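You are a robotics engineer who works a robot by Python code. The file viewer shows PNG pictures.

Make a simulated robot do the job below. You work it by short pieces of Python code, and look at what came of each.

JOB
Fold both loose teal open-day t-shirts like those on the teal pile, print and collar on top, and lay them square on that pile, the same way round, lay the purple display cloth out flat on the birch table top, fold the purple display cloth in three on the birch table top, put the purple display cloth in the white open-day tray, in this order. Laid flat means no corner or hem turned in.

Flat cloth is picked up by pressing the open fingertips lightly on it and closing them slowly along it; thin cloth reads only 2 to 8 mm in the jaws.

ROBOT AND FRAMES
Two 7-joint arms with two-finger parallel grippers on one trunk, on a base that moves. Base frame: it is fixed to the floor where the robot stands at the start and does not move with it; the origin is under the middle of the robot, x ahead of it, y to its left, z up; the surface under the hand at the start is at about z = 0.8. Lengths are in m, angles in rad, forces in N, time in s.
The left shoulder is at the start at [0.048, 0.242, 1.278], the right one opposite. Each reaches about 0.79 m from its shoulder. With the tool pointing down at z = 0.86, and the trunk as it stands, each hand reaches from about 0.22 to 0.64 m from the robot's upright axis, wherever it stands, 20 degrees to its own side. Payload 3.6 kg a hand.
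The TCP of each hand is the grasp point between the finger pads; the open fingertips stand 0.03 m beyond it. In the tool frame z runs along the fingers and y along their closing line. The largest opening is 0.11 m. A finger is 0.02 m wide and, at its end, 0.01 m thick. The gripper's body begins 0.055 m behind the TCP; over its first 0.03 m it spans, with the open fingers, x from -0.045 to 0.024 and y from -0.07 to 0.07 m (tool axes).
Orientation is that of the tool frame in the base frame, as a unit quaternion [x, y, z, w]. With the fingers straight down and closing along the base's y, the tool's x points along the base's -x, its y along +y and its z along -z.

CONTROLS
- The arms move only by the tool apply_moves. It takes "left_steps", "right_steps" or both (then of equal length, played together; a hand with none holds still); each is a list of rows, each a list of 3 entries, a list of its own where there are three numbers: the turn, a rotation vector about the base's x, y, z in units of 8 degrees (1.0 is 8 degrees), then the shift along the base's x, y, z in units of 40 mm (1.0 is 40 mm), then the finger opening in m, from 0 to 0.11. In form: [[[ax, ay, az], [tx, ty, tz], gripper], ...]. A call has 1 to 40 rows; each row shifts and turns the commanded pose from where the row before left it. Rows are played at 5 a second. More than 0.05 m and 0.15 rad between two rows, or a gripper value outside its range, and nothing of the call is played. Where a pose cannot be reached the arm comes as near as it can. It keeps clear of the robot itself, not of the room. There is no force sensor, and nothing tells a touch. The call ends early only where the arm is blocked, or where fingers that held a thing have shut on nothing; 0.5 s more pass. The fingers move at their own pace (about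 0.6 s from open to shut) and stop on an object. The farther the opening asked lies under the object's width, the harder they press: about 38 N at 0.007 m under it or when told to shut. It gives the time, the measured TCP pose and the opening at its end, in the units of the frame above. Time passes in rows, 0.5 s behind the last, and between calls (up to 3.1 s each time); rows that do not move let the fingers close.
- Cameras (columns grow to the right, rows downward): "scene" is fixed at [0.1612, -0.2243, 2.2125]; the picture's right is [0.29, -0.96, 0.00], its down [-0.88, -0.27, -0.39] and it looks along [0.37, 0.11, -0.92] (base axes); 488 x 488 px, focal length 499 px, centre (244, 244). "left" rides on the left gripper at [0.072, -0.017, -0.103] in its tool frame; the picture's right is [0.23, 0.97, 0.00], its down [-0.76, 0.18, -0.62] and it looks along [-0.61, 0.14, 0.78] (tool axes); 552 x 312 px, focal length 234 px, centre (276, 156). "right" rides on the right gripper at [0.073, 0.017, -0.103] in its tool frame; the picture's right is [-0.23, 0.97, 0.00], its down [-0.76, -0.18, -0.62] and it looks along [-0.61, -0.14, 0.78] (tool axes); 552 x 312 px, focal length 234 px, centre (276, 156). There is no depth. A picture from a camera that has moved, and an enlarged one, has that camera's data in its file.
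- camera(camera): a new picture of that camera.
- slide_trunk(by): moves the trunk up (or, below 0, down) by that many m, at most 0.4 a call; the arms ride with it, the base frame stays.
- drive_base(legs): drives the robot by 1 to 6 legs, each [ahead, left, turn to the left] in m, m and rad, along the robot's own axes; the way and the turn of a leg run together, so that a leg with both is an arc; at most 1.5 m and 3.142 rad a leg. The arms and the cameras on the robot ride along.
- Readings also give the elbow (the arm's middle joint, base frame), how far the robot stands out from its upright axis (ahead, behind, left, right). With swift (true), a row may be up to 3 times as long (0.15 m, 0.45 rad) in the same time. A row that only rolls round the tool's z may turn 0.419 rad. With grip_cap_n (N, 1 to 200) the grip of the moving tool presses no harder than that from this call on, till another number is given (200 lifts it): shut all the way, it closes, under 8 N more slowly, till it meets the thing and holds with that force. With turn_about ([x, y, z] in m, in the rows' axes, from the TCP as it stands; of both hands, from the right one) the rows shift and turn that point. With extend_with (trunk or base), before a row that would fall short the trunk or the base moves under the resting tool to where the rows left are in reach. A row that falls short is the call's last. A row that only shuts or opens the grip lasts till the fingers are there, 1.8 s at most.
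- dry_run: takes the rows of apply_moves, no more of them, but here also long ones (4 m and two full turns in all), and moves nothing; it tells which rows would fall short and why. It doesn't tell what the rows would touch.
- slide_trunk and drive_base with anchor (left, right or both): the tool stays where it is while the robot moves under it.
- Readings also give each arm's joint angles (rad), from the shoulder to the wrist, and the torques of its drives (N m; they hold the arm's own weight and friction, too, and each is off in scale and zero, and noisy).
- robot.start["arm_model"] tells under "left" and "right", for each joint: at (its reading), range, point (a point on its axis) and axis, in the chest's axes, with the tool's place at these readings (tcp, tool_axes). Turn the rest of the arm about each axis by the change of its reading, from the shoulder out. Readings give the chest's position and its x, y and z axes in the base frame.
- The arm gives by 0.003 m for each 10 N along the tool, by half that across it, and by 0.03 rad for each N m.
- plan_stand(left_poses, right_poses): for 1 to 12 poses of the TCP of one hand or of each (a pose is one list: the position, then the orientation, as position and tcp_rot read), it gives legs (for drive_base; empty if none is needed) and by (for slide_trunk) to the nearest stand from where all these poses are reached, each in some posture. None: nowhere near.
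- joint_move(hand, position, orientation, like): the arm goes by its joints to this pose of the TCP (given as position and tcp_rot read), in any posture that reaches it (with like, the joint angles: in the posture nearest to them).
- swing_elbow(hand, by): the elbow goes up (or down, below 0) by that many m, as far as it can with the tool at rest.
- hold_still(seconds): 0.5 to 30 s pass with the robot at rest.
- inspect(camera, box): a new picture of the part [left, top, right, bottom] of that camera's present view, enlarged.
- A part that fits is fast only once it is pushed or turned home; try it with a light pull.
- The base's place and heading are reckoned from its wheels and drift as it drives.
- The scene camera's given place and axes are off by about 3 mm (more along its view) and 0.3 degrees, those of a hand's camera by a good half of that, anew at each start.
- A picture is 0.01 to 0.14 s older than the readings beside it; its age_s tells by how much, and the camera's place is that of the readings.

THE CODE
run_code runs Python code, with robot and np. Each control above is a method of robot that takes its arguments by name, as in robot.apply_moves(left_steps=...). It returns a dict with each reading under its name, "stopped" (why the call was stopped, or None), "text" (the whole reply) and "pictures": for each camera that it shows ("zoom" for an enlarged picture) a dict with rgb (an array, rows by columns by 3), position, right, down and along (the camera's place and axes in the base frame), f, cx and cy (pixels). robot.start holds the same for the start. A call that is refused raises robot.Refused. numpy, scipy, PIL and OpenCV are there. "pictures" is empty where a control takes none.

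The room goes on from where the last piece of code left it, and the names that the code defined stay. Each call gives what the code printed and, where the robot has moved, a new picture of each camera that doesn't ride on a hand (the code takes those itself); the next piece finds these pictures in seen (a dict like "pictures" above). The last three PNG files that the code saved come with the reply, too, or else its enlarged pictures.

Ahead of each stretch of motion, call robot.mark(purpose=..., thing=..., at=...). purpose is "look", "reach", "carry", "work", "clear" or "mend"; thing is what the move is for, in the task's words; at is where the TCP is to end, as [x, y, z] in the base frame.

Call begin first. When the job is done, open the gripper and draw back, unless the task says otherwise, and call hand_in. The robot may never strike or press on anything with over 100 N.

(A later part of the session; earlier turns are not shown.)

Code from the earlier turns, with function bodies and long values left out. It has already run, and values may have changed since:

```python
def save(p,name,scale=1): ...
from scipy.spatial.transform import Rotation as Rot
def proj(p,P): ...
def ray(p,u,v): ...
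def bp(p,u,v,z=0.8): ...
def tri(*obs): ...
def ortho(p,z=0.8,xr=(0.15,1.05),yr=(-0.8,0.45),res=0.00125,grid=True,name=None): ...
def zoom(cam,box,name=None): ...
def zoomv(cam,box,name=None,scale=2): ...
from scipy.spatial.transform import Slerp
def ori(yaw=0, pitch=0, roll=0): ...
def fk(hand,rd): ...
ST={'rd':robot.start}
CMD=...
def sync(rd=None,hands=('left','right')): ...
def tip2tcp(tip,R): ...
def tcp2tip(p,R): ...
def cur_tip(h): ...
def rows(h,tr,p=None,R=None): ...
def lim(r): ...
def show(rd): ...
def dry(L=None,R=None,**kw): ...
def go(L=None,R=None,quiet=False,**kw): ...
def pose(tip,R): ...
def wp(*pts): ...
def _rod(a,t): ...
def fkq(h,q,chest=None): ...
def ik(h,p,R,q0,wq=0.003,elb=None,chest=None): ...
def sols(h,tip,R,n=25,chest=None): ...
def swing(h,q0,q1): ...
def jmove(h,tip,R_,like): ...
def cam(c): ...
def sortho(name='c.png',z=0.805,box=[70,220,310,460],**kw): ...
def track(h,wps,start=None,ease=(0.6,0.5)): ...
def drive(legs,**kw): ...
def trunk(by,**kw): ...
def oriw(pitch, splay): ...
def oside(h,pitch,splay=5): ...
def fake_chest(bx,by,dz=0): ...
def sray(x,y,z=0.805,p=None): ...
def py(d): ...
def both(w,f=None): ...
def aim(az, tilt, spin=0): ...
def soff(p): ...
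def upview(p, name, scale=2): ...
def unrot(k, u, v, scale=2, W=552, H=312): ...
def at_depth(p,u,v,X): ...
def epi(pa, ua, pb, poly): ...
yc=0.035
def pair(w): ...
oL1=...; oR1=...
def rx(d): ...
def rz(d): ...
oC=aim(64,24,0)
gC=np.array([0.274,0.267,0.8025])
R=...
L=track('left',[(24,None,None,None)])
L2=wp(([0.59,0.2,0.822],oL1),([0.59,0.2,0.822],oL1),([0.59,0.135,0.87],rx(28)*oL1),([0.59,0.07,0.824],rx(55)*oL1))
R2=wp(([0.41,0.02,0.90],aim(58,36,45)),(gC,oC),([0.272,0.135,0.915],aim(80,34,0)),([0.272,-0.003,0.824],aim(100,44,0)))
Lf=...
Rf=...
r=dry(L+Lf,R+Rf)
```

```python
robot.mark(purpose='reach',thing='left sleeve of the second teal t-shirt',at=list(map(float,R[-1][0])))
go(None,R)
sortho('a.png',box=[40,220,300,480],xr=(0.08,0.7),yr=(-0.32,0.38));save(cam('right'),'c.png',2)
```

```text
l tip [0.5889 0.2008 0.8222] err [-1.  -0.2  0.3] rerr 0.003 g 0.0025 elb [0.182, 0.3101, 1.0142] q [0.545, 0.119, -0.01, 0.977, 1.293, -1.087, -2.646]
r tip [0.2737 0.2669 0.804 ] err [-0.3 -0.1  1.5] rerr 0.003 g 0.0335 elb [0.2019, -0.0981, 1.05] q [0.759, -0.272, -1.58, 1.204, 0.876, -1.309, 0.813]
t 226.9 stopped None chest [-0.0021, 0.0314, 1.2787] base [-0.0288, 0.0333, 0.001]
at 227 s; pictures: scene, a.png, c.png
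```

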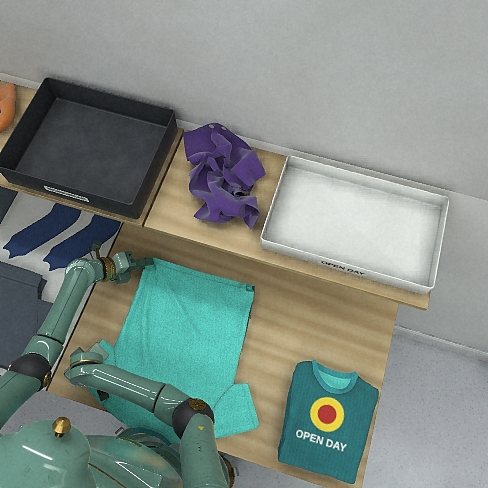

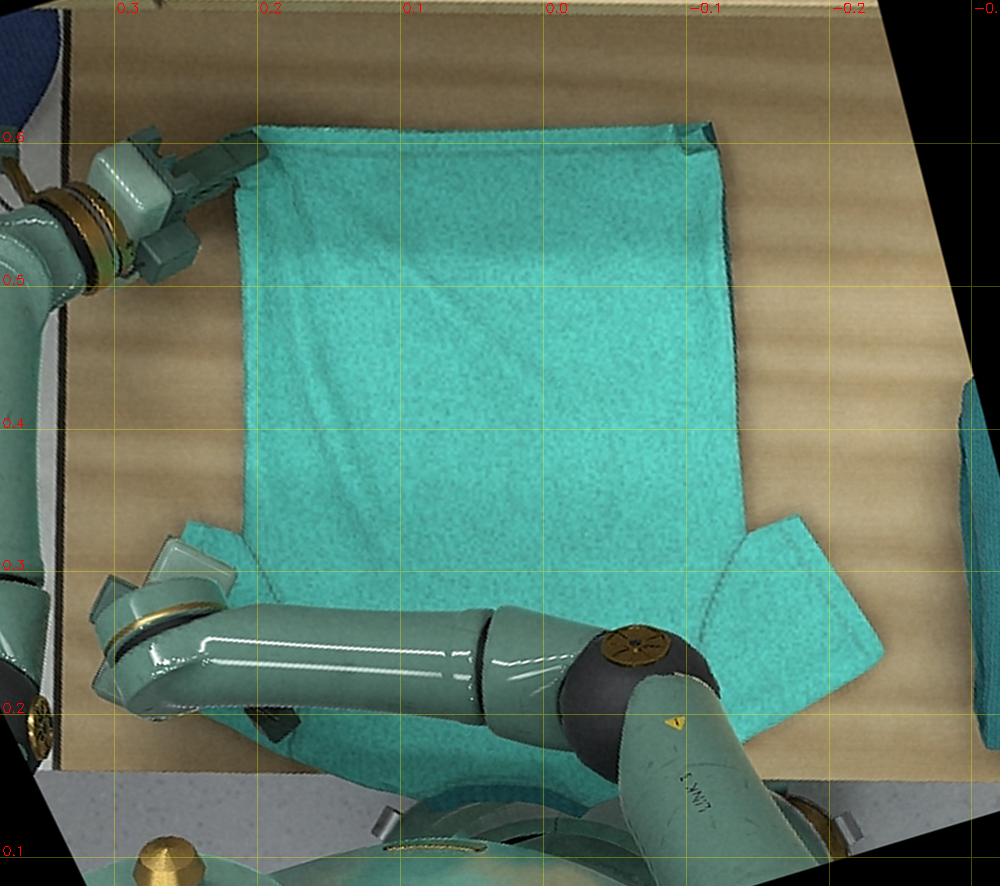

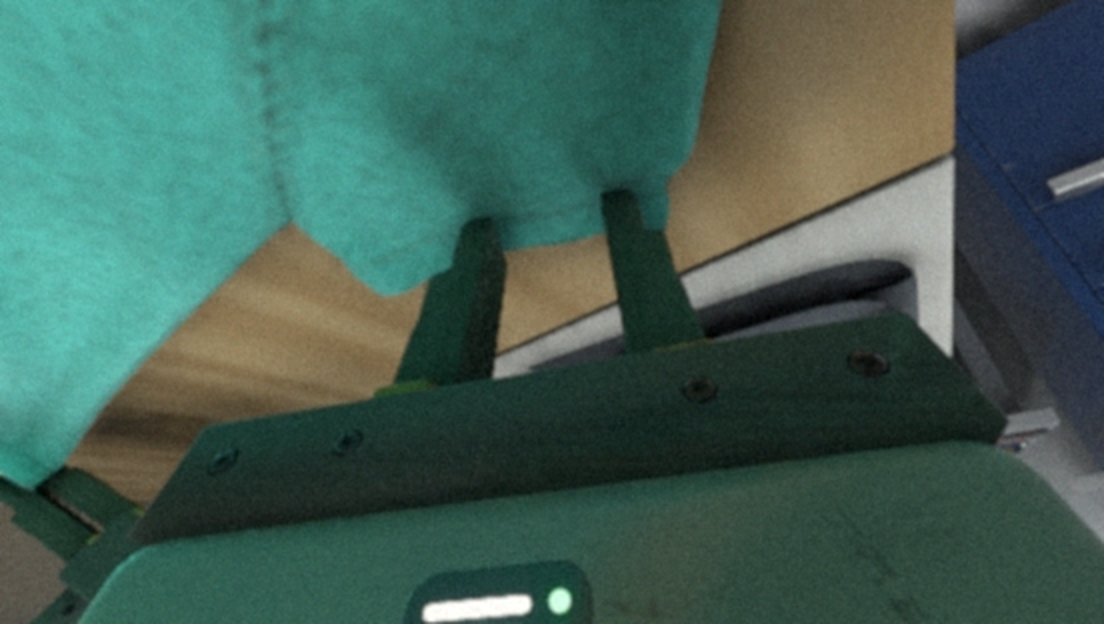

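```python
robot.mark(purpose='work',thing='fold the left side of the second teal t-shirt',at=[0.27,-0.02,0.845])
rd=go(None,track('right',[(6,gC+[0,0,-0.0007],None,0.0),(1,None,None,None)]))
if rd['right_grip_width']>0.0012:
    Lf=track('left',[(3,[0.59,0.185,0.85],rx(12)*oL1,None),(4,[0.59,0.135,0.868],rx(30)*oL1,None),(4,[0.59,0.093,0.85],rx(46)*oL1,None),(3,[0.59,0.076,0.824],rx(55)*oL1,None)])
    Rf=track('right',[(3,[0.274,0.235,0.865],aim(68,27,0),None),(4,[0.273,0.135,0.918],aim(80,34,0),None),(4,[0.272,0.04,0.88],aim(93,40,0),None),(3,[0.272,0.0,0.824],aim(100,44,0),None)])
    go(Lf,Rf)
    sortho('a.png',box=[40,220,300,480],xr=(0.08,0.7),yr=(-0.32,0.38));save(cam('left'),'b.png',2);save(cam('right'),'c.png',2)
```

```text
l tip [0.589  0.2008 0.8222] err [-0.9 -0.2  0.3] rerr 0.003 g 0.0025 elb [0.182, 0.3101, 1.0142] q [0.545, 0.119, -0.01, 0.977, 1.293, -1.087, -2.644]
r tip [0.2733 0.2675 0.8037] err [-0.6  0.4  1.9] rerr 0.006 g 0.0028 elb [0.2011, -0.098, 1.049] q [0.757, -0.272, -1.578, 1.204, 0.874, -1.306, 0.815]
t 229.3 stopped None chest [-0.002, 0.0315, 1.2787] base [-0.0288, 0.0333, 0.001]
l tip [0.5891 0.0762 0.8244] err [-0.9  0.2  0.3] rerr 0.002 g 0.0025 elb [0.2171, 0.191, 1.0501] q [0.716, -0.22, -0.536, 0.853, 0.028, -1.274, -1.792]
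r tip [2.717e-01 6.000e-04 8.243e-01] err [-0.3  0.5  0.2] rerr 0.004 g 0.0027 elb [0.1831, -0.3952, 1.0851] q [0.777, 0.726, -1.491, 1.84, 1.6, -0.789, -0.688]
t 232.6 stopped None chest [-0.0018, 0.0314, 1.2784] base [-0.0288, 0.0333, 0.001]
at 233 s; pictures: scene, a.png, b.png, c.png
```

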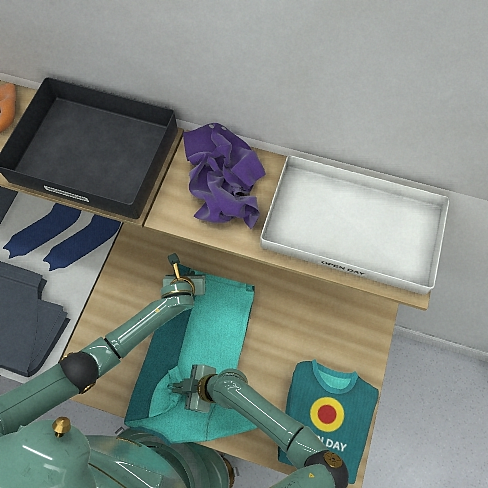

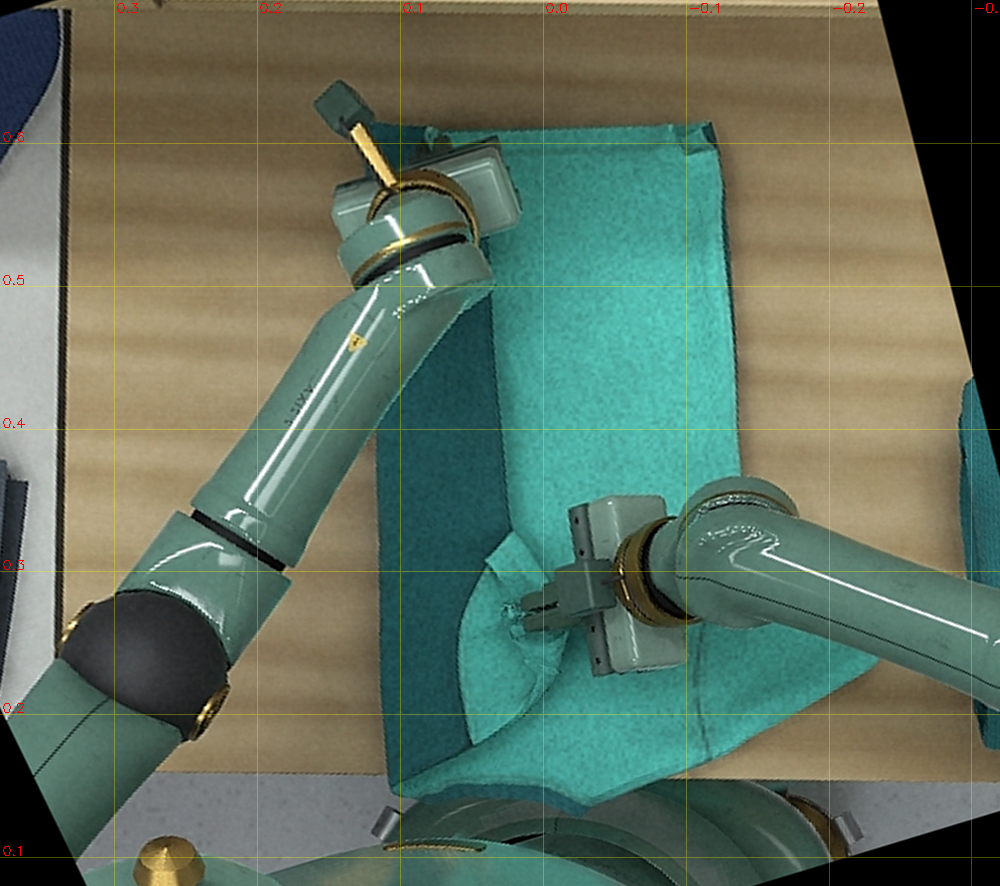

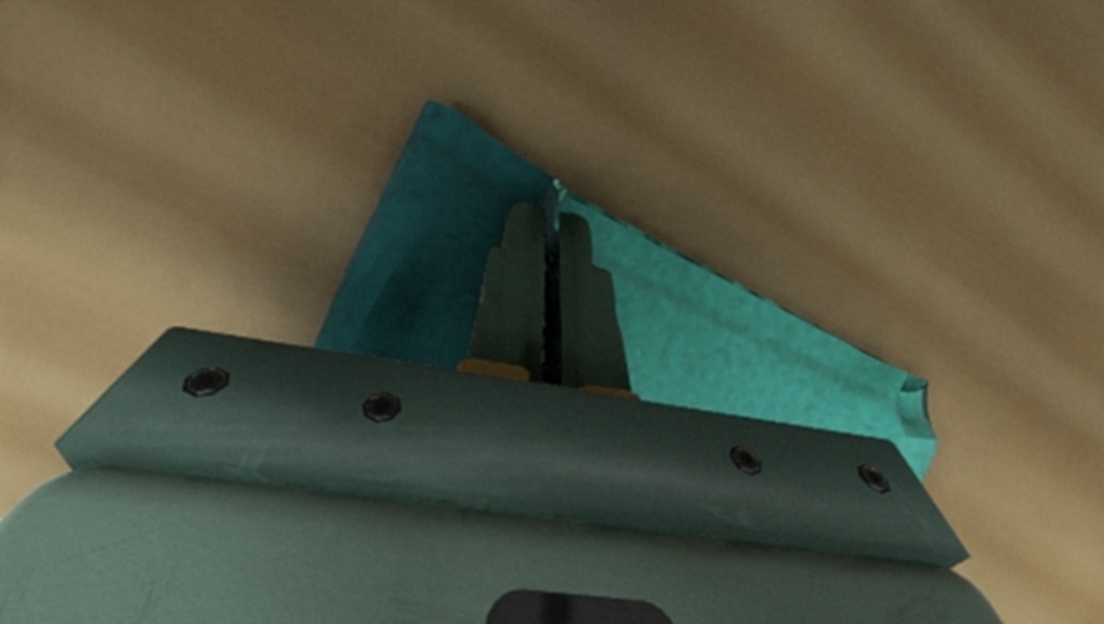

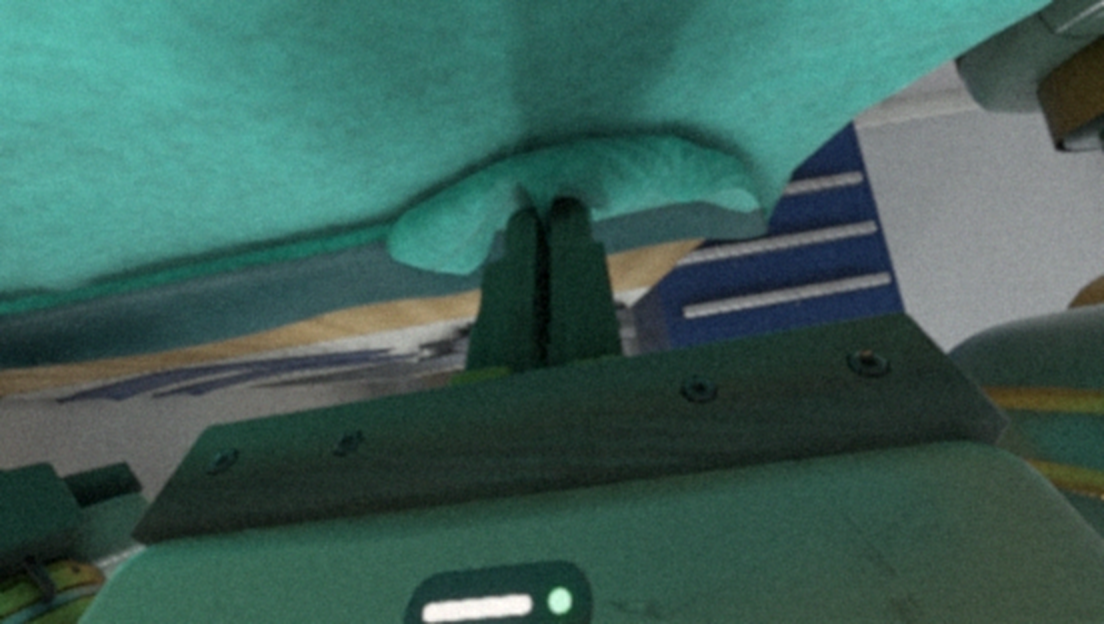

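```python
robot.mark(purpose='mend',thing='left fold of the second teal t-shirt, laid too narrow',at=[0.27,0.005,0.845])
Lf=track('left',[(3,[0.59,0.105,0.856],rx(48)*oL1,None),(3,[0.59,0.145,0.866],rx(38)*oL1,None),(3,[0.59,0.115,0.848],rx(48)*oL1,None),(3,[0.59,0.096,0.824],rx(57)*oL1,None)])
Rf=track('right',[(3,[0.272,0.06,0.895],aim(92,42,0),None),(3,[0.273,0.14,0.918],aim(84,38,0),None),(3,[0.272,0.075,0.875],aim(93,42,0),None),(3,[0.272,0.029,0.824],aim(100,45,0),None)])
r=dry(Lf,Rf)
if 'every row' in r['text']:
    go(Lf,Rf)
    sortho('a.png',box=[40,220,300,480],xr=(0.08,0.7),yr=(-0.32,0.38));save(cam('left'),'b.png',2);save(cam('right'),'c.png',2)
```

```text
left_steps 12 [0.019 0.058]
right_steps 12 [0.036 0.057]
every row is in reach
l tip [0.5889 0.0953 0.8243] err [-1.1 -0.9  0.2] rerr 0.006 g 0.0025 elb [0.2131, 0.1981, 1.044] q [0.695, -0.197, -0.517, 0.894, 0.01, -1.3, -1.813]
r tip [0.2719 0.0293 0.8244] err [-0.1  0.3  0.4] rerr 0.004 g 0.0027 elb [0.1969, -0.3761, 1.08] q [0.812, 0.651, -1.539, 1.806, 1.564, -0.75, -0.642]
t 235.6 stopped None chest [-0.0019, 0.0314, 1.2785] base [-0.0288, 0.0333, 0.001]
at 236 s; pictures: scene, a.png, b.png, c.png
```

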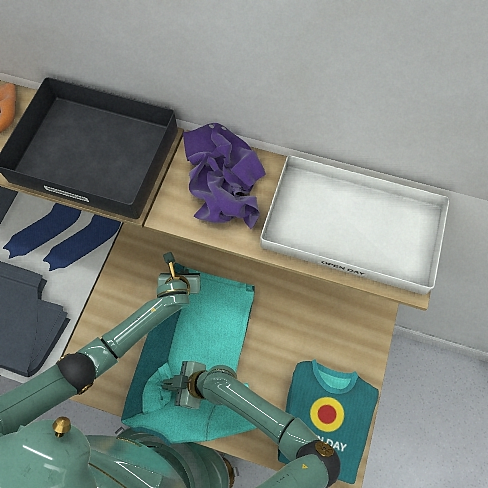

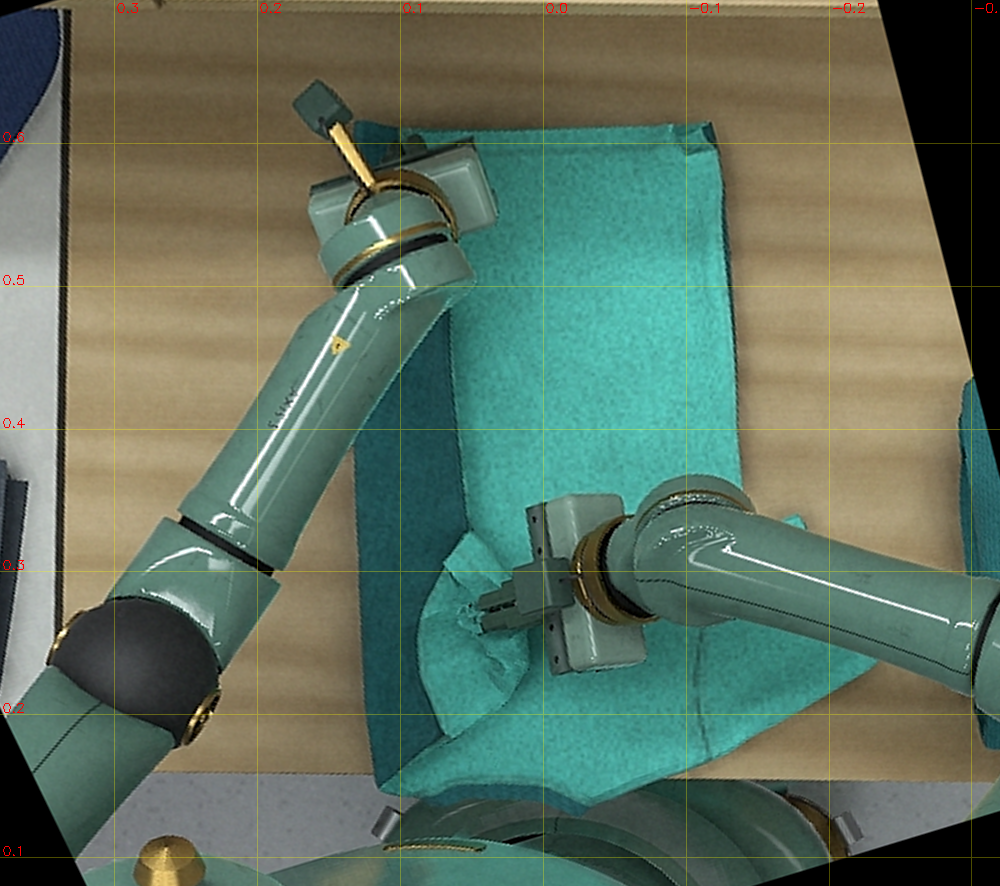

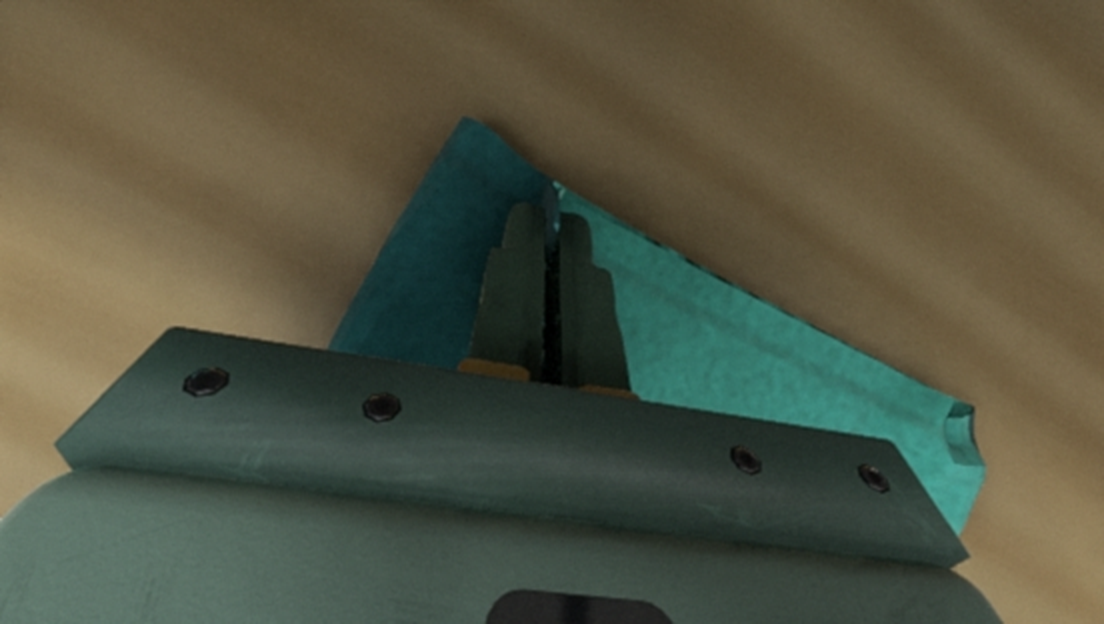

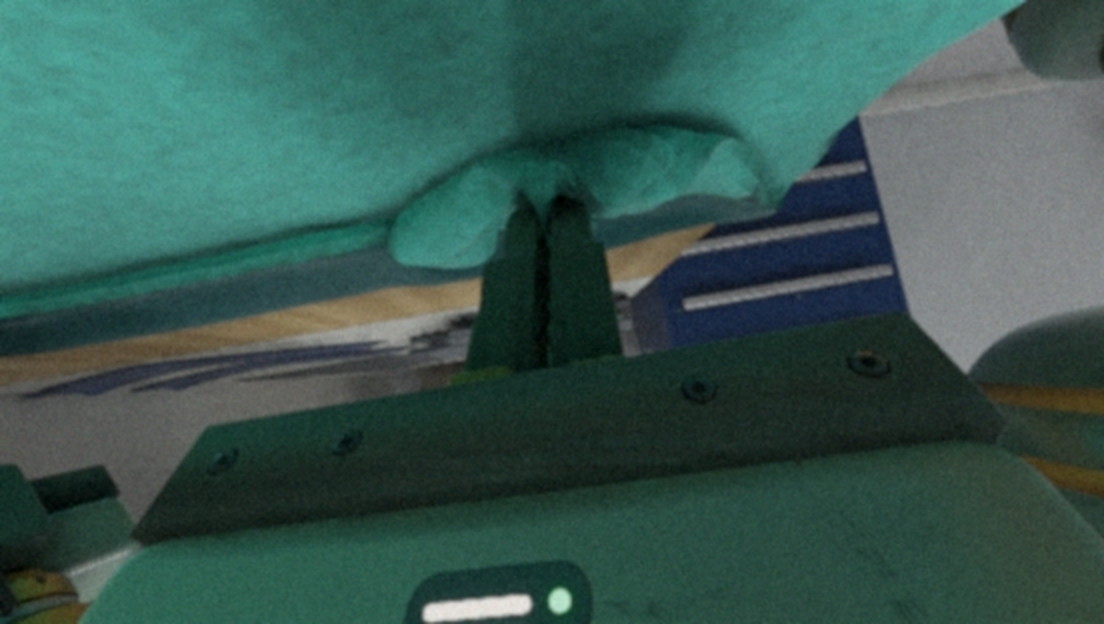

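```python
oC=aim(-57,24,0);gC=np.array([0.272,-0.209,0.8015]);oH=ori(0,32,0);gH=np.array([0.594,-0.108,0.8035])
o0=CMD['left']['R']
L=track('left',[(2,[0.59,0.09,0.822],None,0.018),(2,[0.59,0.066,0.824],None,0.02),(3,[0.565,0.075,0.875],aim(5,34,-110),0.03),(9,[0.40,0.10,0.90],aim(-30,26,-42),0.034),(9,[0.28,-0.185,0.85],aim(-57,24,-3),0.034),(3,gC,oC,0.034)])
R=track('right',[(2,[0.272,0.026,0.825],None,0.024),(2,[0.272,0.005,0.84],None,0.03),(3,[0.29,-0.05,0.885],aim(80,38,0),0.03),(9,[0.46,-0.16,0.895],aim(20,28,0),0.028),(9,[0.585,-0.11,0.835],oH,0.028),(3,gH,oH,0.028)])
r=dry(L,R)
print([round(float(np.linalg.norm(a[0]-b[0])),2) for a,b in zip(L,R)])
```

```text
left_steps 28 [0.047 0.348]
right_steps 28 [0.028 0.123]
every row is in reach
[0.31, 0.31, 0.31, 0.31, 0.31, 0.3, 0.3, 0.29, 0.28, 0.27, 0.26, 0.26, 0.26, 0.26, 0.27, 0.28, 0.28, 0.26, 0.25, 0.24, 0.24, 0.25, 0.27, 0.29, 0.3, 0.31, 0.32, 0.33]
at 236 s; pictures: scene
```

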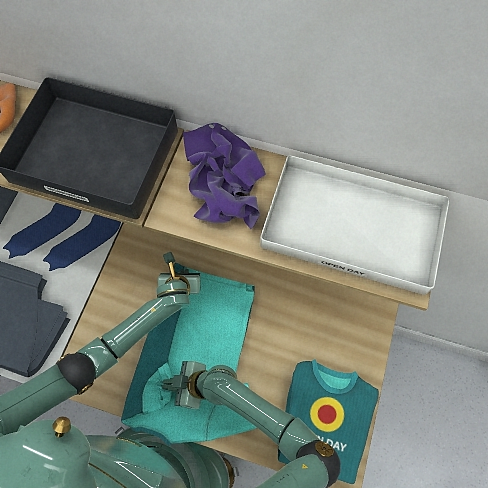

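```python
def mix(A,B,t): return Slerp([0,1],Rot.concatenate([A,B]))(t)
print(np.degrees((oC*o0.inv()).as_rotvec()).round(0))
L=track('left',[(2,[0.59,0.09,0.822],None,0.018),(2,[0.59,0.066,0.824],None,0.02),(3,[0.565,0.075,0.875],mix(o0,oC,0.08),0.03),(9,[0.40,0.10,0.90],mix(o0,oC,0.53),0.034),(10,[0.28,-0.185,0.85],mix(o0,oC,0.98),0.034),(3,gC,oC,0.034)])
R=track('right',[(2,[0.272,0.026,0.825],None,0.024),(2,[0.272,0.005,0.84],None,0.03),(3,[0.29,-0.05,0.885],aim(80,38,0),0.03),(9,[0.46,-0.16,0.895],aim(20,28,0),0.028),(10,[0.585,-0.11,0.835],oH,0.028),(3,gH,oH,0.028)])
r=dry(L,R)
if 'every row' in r['text']:
    robot.mark(purpose='reach',thing='right sleeve and hem corner of the second teal t-shirt',at=list(map(float,L[-1][0])))
    go(L,R)
    sortho('a.png',box=[40,220,300,480],xr=(0.08,0.7),yr=(-0.32,0.38));save(cam('left'),'b.png',2);save(cam('right'),'c.png',2)
```

```text
[-64.  24.  94.]
left_steps 29 [0.041 0.102]
right_steps 29 [0.028 0.123]
every row is in reach
l tip [ 0.2715 -0.2095  0.8051] err [-0.6 -0.3  3.6] rerr 0.005 g 0.0335 elb [0.2121, 0.1489, 1.067] q [0.838, -0.316, -1.707, 1.182, 0.897, -1.286, 1.052]
r tip [ 0.593  -0.1074  0.8059] err [-1.   0.6  2.4] rerr 0.002 g 0.0267 elb [0.255, -0.271, 1.0819] q [0.929, 0.286, -1.227, 1.042, 0.761, -1.087, 1.218]
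t 244.2 stopped None chest [-0.0026, 0.0318, 1.2787] base [-0.0288, 0.0333, 0.001]
at 244 s; pictures: scene, a.png, b.png, c.png
```

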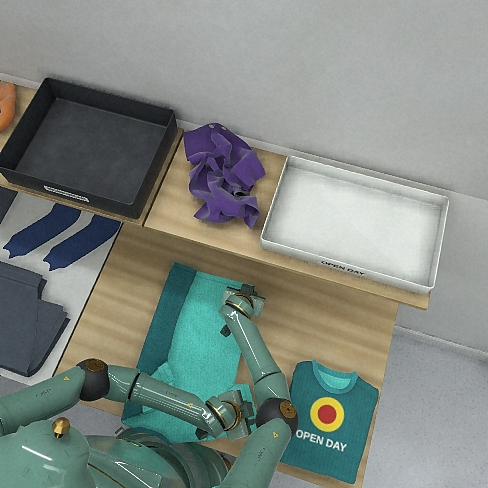

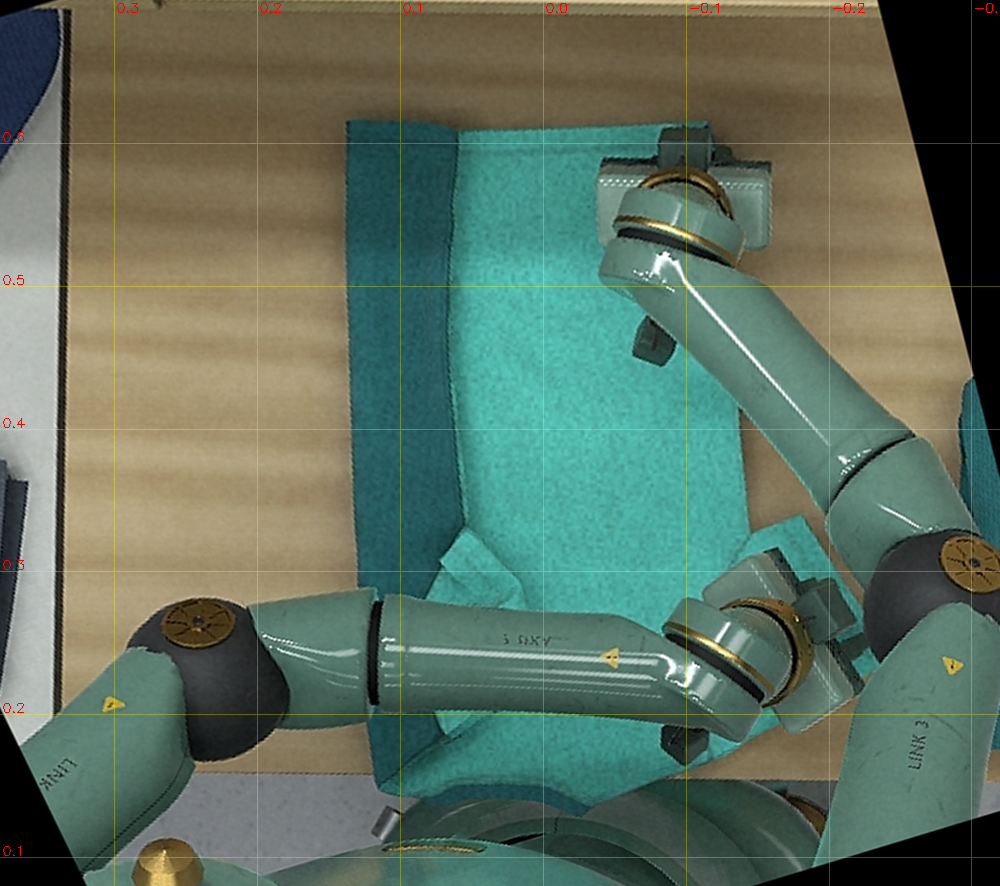

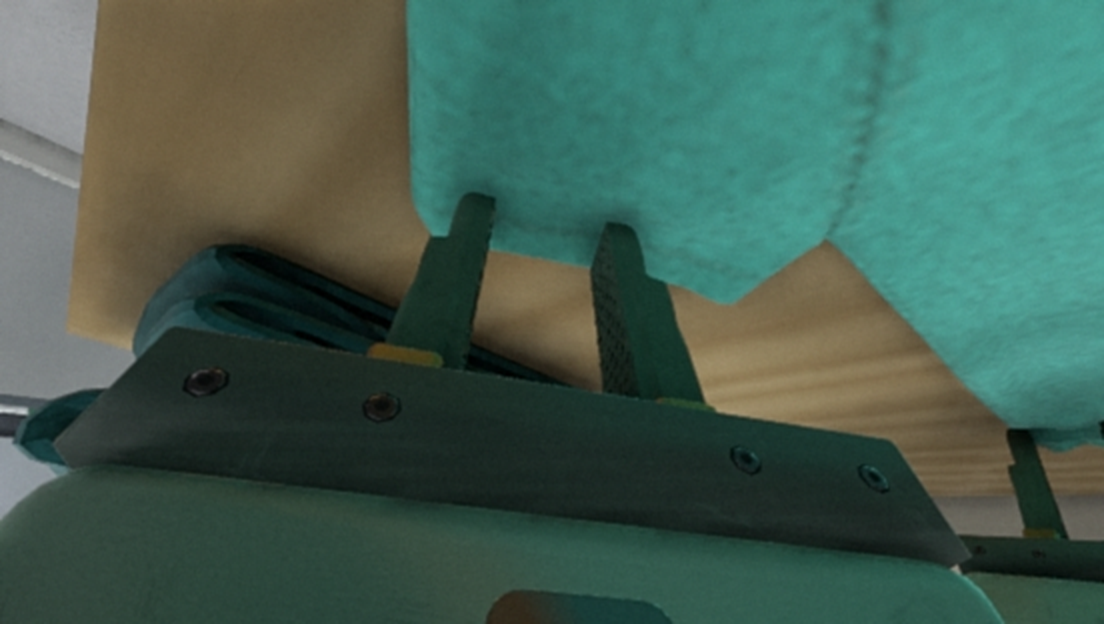

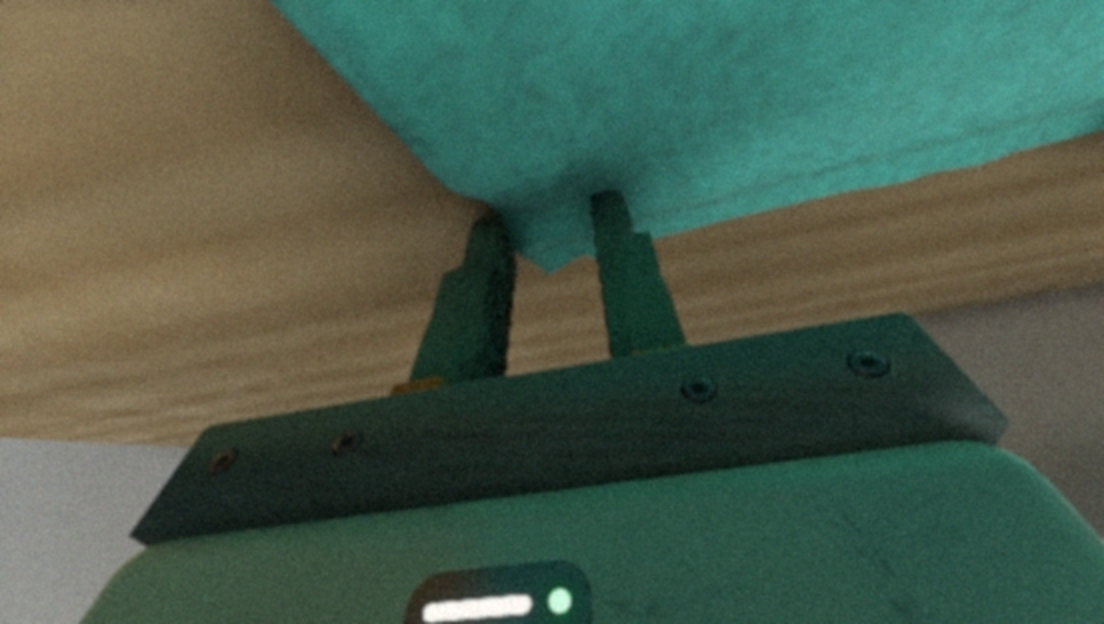

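```python
robot.mark(purpose='work',thing='fold the right side of the second teal t-shirt',at=[0.27,0.065,0.853])
L=track('left',[(6,gC+[0,0,0.0012],None,0.0),(1,None,None,None)]);R=track('right',[(6,gH+[0,0.009,0],None,0.0),(1,None,None,None)])
rd=go(L,R)
Lf=track('left',[(3,[0.272,-0.178,0.865],aim(-63,27,0),None),(4,[0.273,-0.075,0.918],aim(-78,34,0),None),(4,[0.272,0.005,0.882],aim(-92,40,0),None),(3,[0.272,0.045,0.831],aim(-100,45,0),None)])
Rf=track('right',[(3,[0.594,-0.089,0.826],None,None),(4,[0.594,-0.056,0.846],ori(0,33,-5),None),(4,[0.594,-0.03,0.836],ori(0,34,-10),None),(3,[0.594,-0.019,0.82],ori(0,35,-14),None)])
r=dry(Lf,Rf)
if 'every row' in r['text'] and min(rd['left_grip_width'],rd['right_grip_width'])>0.0012:
    go(Lf,Rf)
    sortho('a.png',box=[40,220,300,480],xr=(0.08,0.7),yr=(-0.32,0.38));save(cam('left'),'b.png',2);save(cam('right'),'c.png',2)
```

```text
l tip [ 0.2706 -0.2095  0.8055] err [-1.4 -0.5  2.8] rerr 0.003 g 0.0029 elb [0.2119, 0.148, 1.0671] q [0.838, -0.319, -1.705, 1.182, 0.901, -1.293, 1.054]
r tip [ 0.5933 -0.0989  0.8064] err [-0.9  0.1  2.8] rerr 0.007 g 0.002 elb [0.256, -0.2651, 1.0807] q [0.927, 0.265, -1.227, 1.031, 0.744, -1.089, 1.232]
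t 246.1 stopped None chest [-0.0027, 0.0314, 1.2786] base [-0.0288, 0.0333, 0.001]
left_steps 14 [0.033 0.072]
right_steps 14 [0.011 0.024]
every row is in reach
l tip [0.2718 0.0459 0.8315] err [-0.1  0.9  0.5] rerr 0.003 g 0.0029 elb [0.2269, 0.446, 1.1199] q [1.035, 0.672, -1.808, 1.836, 1.627, -0.555, -0.668]
r tip [ 0.5941 -0.0187  0.8209] err [0.  0.2 0.9] rerr 0.006 g 0.002 elb [0.2689, -0.1621, 1.0951] q [0.998, -0.063, -1.333, 0.757, 0.606, -1.293, 1.386]
t 249.4 stopped None chest [-0.002, 0.0317, 1.2783] base [-0.0288, 0.0333, 0.001]
at 249 s; pictures: scene, a.png, b.png, c.png
```

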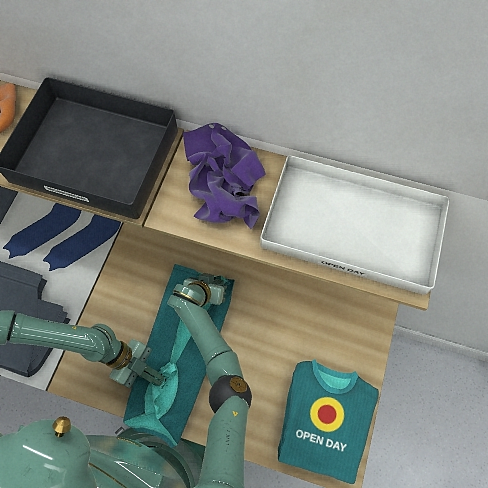

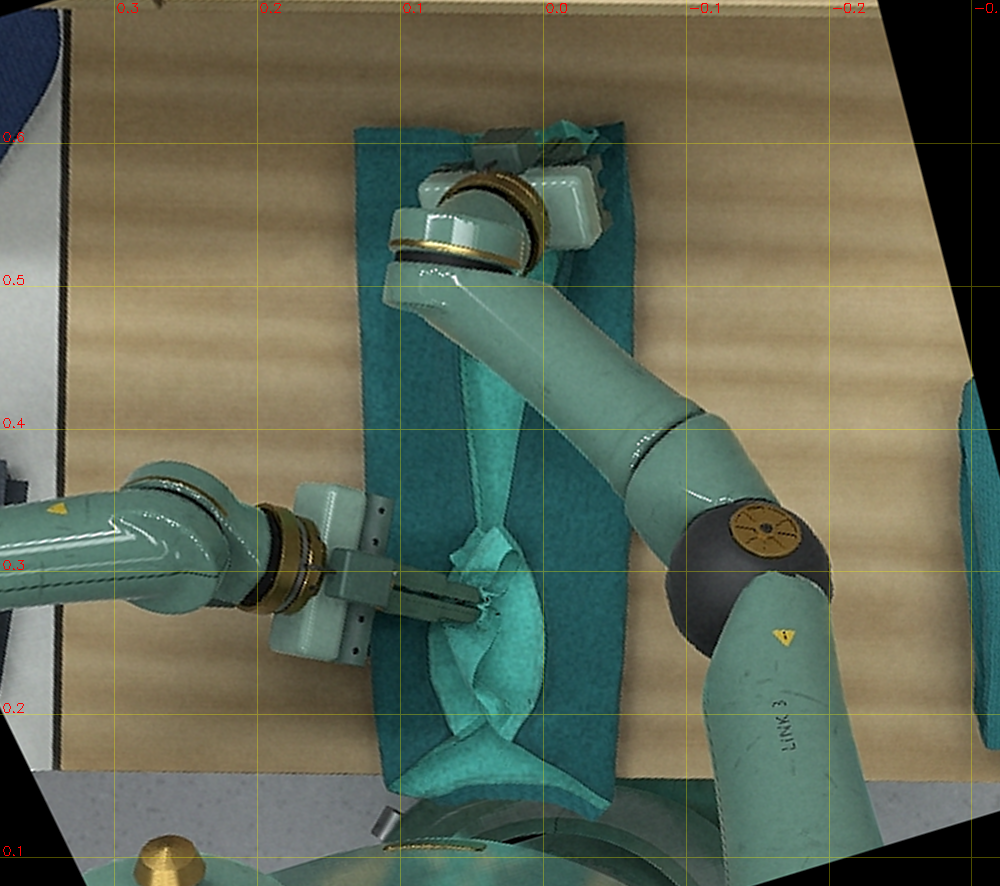

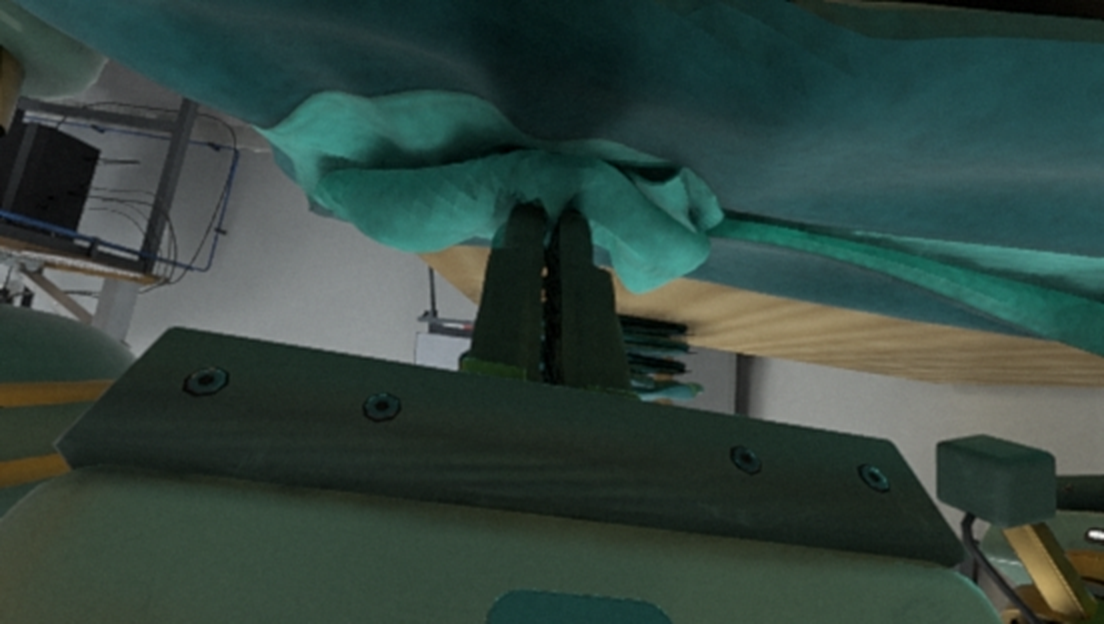

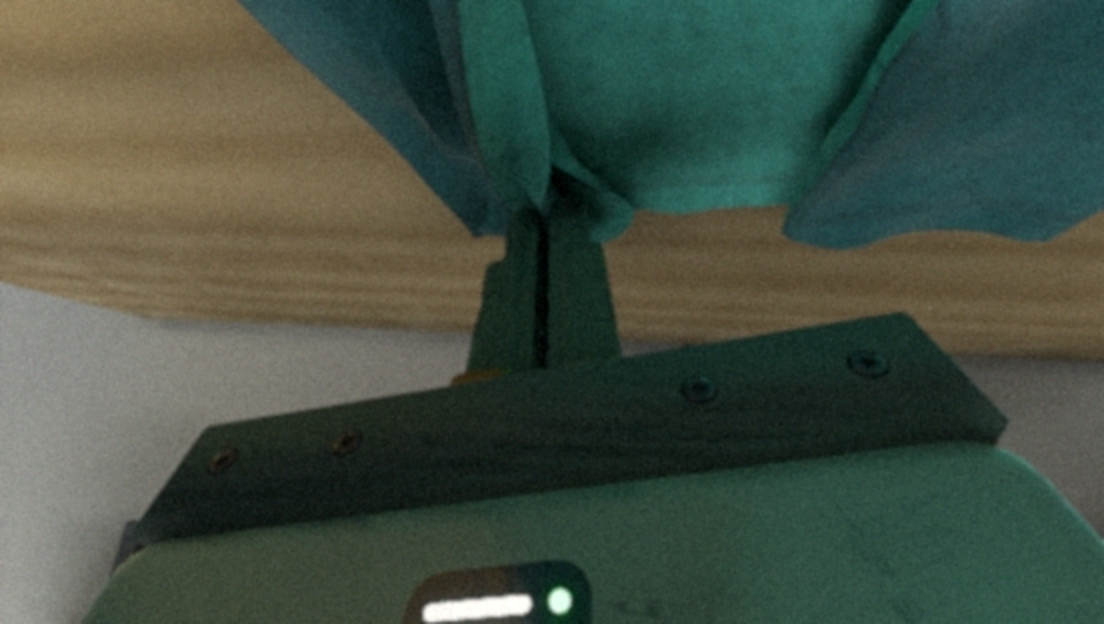

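```python
oP=aim(-92,30,0)
L=track('left',[(2,[0.272,0.048,0.836],None,0.03),(3,[0.29,0.05,0.858],aim(-96,38,0),0.075),(3,[0.305,0.036,0.8135],oP,0.09)])
R=track('right',[(2,[0.594,-0.014,0.821],None,0.018),(2,[0.594,0.006,0.823],None,0.02),(4,[0.54,-0.04,0.885],ori(8,35,-6),0.035)])
r=dry(L,R)
if 'every row' in r['text']:
    robot.mark(purpose='reach',thing='second teal t-shirt, to slide its collar over the table edge',at=list(map(float,L[-1][0])))
    go(L,R)
    sortho('a.png',box=[40,220,300,480],xr=(0.08,0.7),yr=(-0.32,0.38));save(cam('left'),'b.png',2)
```

```text
left_steps 8 [0.021 0.052]
right_steps 8 [0.032 0.032]
every row is in reach
l tip [0.3042 0.0359 0.8144] err [-0.6  0.   0.8] rerr 0.008 g 0.0897 elb [0.2551, 0.4048, 1.1231] q [1.1, 0.522, -1.827, 1.799, 1.285, -0.806, -0.017]
r tip [ 0.5394 -0.0396  0.8858] err [-0.7  0.3  0.8] rerr 0.006 g 0.0347 elb [0.256, -0.265, 1.081] q [0.929, 0.265, -1.244, 1.463, 0.778, -1.646, 1.454]
t 251.6 stopped None chest [-0.0021, 0.0317, 1.2788] base [-0.0288, 0.0333, 0.001]
at 252 s; pictures: scene, a.png, b.png
```

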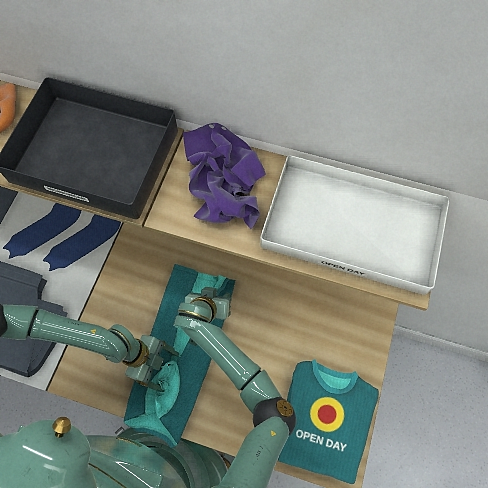

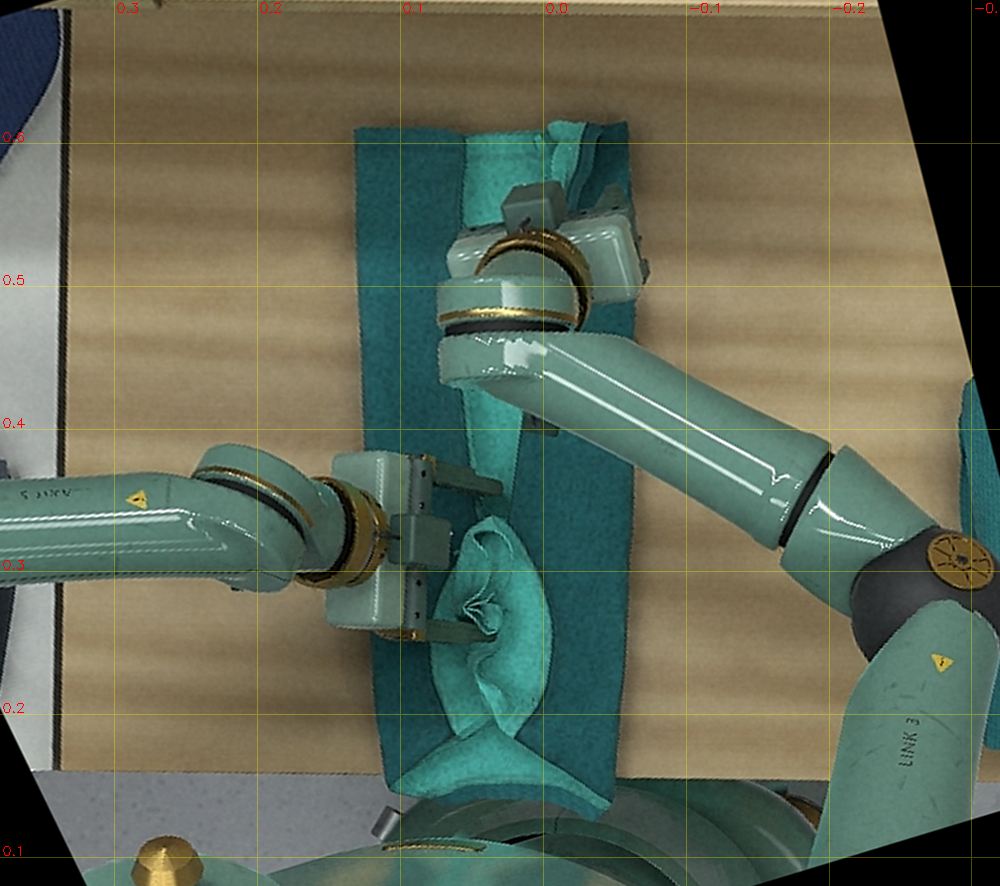

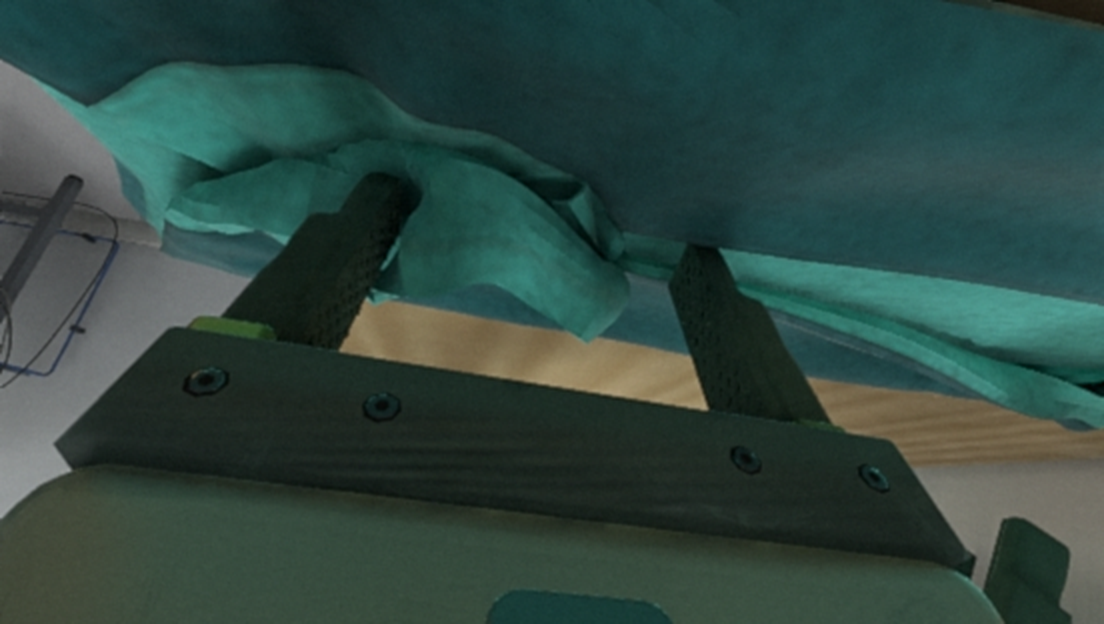

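```python
import inspect as _i
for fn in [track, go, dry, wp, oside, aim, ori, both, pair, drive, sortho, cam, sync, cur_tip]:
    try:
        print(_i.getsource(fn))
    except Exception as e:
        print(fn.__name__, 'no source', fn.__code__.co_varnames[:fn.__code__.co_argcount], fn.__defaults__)
print(ST['rd'].keys())
print(cur_tip('left'), cur_tip('right'))
p=cam('scene'); save(p,'scene.png',2)
sortho('o.png',0.81,[40,220,300,480],(0.08,0.7),(-0.32,0.38),0.0007)
p=cam('left'); save(p,'l.png',2)
```

```text
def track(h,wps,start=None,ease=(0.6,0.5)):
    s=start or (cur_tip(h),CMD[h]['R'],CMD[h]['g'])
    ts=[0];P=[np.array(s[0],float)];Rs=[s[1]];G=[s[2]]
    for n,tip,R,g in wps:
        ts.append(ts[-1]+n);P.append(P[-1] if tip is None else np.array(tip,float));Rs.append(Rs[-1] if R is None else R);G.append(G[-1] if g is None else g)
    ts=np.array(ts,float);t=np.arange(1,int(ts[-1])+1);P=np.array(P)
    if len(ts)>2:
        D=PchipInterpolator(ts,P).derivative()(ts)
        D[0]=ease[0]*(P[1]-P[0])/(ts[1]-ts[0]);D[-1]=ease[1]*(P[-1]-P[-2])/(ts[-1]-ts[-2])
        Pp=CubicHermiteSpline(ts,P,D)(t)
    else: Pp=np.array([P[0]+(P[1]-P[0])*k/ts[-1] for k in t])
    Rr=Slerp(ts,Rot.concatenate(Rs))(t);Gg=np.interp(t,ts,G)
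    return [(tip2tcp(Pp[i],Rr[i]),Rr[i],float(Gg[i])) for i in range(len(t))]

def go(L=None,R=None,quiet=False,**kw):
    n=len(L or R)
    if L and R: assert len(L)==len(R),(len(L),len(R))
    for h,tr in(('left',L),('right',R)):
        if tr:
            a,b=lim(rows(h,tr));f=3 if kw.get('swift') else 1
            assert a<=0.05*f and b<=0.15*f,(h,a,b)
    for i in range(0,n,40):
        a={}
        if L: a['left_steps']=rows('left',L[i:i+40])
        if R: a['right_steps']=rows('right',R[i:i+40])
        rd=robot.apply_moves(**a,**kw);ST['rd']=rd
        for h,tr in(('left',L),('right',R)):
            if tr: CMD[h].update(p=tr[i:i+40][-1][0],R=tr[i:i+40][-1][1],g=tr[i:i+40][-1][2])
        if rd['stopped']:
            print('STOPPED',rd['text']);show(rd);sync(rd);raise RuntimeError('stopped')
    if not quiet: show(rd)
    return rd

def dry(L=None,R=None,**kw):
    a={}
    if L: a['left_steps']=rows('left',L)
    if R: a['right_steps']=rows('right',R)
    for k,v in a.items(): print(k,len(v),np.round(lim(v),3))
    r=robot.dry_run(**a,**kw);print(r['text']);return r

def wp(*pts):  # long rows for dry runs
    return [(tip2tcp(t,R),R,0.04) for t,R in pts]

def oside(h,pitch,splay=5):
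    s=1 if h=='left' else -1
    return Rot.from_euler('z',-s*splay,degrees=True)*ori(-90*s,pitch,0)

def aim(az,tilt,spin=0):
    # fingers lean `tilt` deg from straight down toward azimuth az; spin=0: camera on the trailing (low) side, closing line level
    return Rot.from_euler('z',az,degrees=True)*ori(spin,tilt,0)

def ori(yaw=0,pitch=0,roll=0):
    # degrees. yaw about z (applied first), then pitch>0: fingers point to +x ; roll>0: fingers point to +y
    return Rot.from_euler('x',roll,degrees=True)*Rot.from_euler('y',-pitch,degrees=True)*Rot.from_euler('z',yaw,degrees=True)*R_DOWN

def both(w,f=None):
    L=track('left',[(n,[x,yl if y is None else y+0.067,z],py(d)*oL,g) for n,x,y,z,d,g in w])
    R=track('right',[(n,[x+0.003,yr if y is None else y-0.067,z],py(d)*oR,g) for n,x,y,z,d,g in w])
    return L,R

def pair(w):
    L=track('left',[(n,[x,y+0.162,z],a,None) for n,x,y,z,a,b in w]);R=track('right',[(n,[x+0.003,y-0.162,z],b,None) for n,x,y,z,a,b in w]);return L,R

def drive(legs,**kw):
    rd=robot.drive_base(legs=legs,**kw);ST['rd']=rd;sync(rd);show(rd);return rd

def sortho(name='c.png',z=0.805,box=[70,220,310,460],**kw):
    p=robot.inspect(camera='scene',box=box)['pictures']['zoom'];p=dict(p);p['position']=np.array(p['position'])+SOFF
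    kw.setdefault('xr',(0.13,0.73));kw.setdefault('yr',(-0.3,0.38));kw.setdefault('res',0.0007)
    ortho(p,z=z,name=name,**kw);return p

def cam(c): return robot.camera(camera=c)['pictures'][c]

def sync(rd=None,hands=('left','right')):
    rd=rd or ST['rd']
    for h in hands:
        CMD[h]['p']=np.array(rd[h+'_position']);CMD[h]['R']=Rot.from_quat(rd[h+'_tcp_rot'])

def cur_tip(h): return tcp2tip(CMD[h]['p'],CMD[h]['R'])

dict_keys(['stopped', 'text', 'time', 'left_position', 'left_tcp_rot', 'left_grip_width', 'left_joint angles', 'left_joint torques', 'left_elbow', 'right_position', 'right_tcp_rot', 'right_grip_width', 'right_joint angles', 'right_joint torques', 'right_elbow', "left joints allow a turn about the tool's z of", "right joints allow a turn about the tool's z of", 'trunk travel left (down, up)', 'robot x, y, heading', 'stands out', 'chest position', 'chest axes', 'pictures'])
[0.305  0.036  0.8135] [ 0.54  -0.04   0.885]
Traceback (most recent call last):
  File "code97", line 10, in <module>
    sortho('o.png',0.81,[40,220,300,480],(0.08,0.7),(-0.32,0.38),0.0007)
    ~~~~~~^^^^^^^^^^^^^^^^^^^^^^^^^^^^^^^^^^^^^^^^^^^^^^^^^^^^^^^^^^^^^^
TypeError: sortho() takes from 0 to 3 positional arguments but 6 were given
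at 252 s; pictures: scene.png
```

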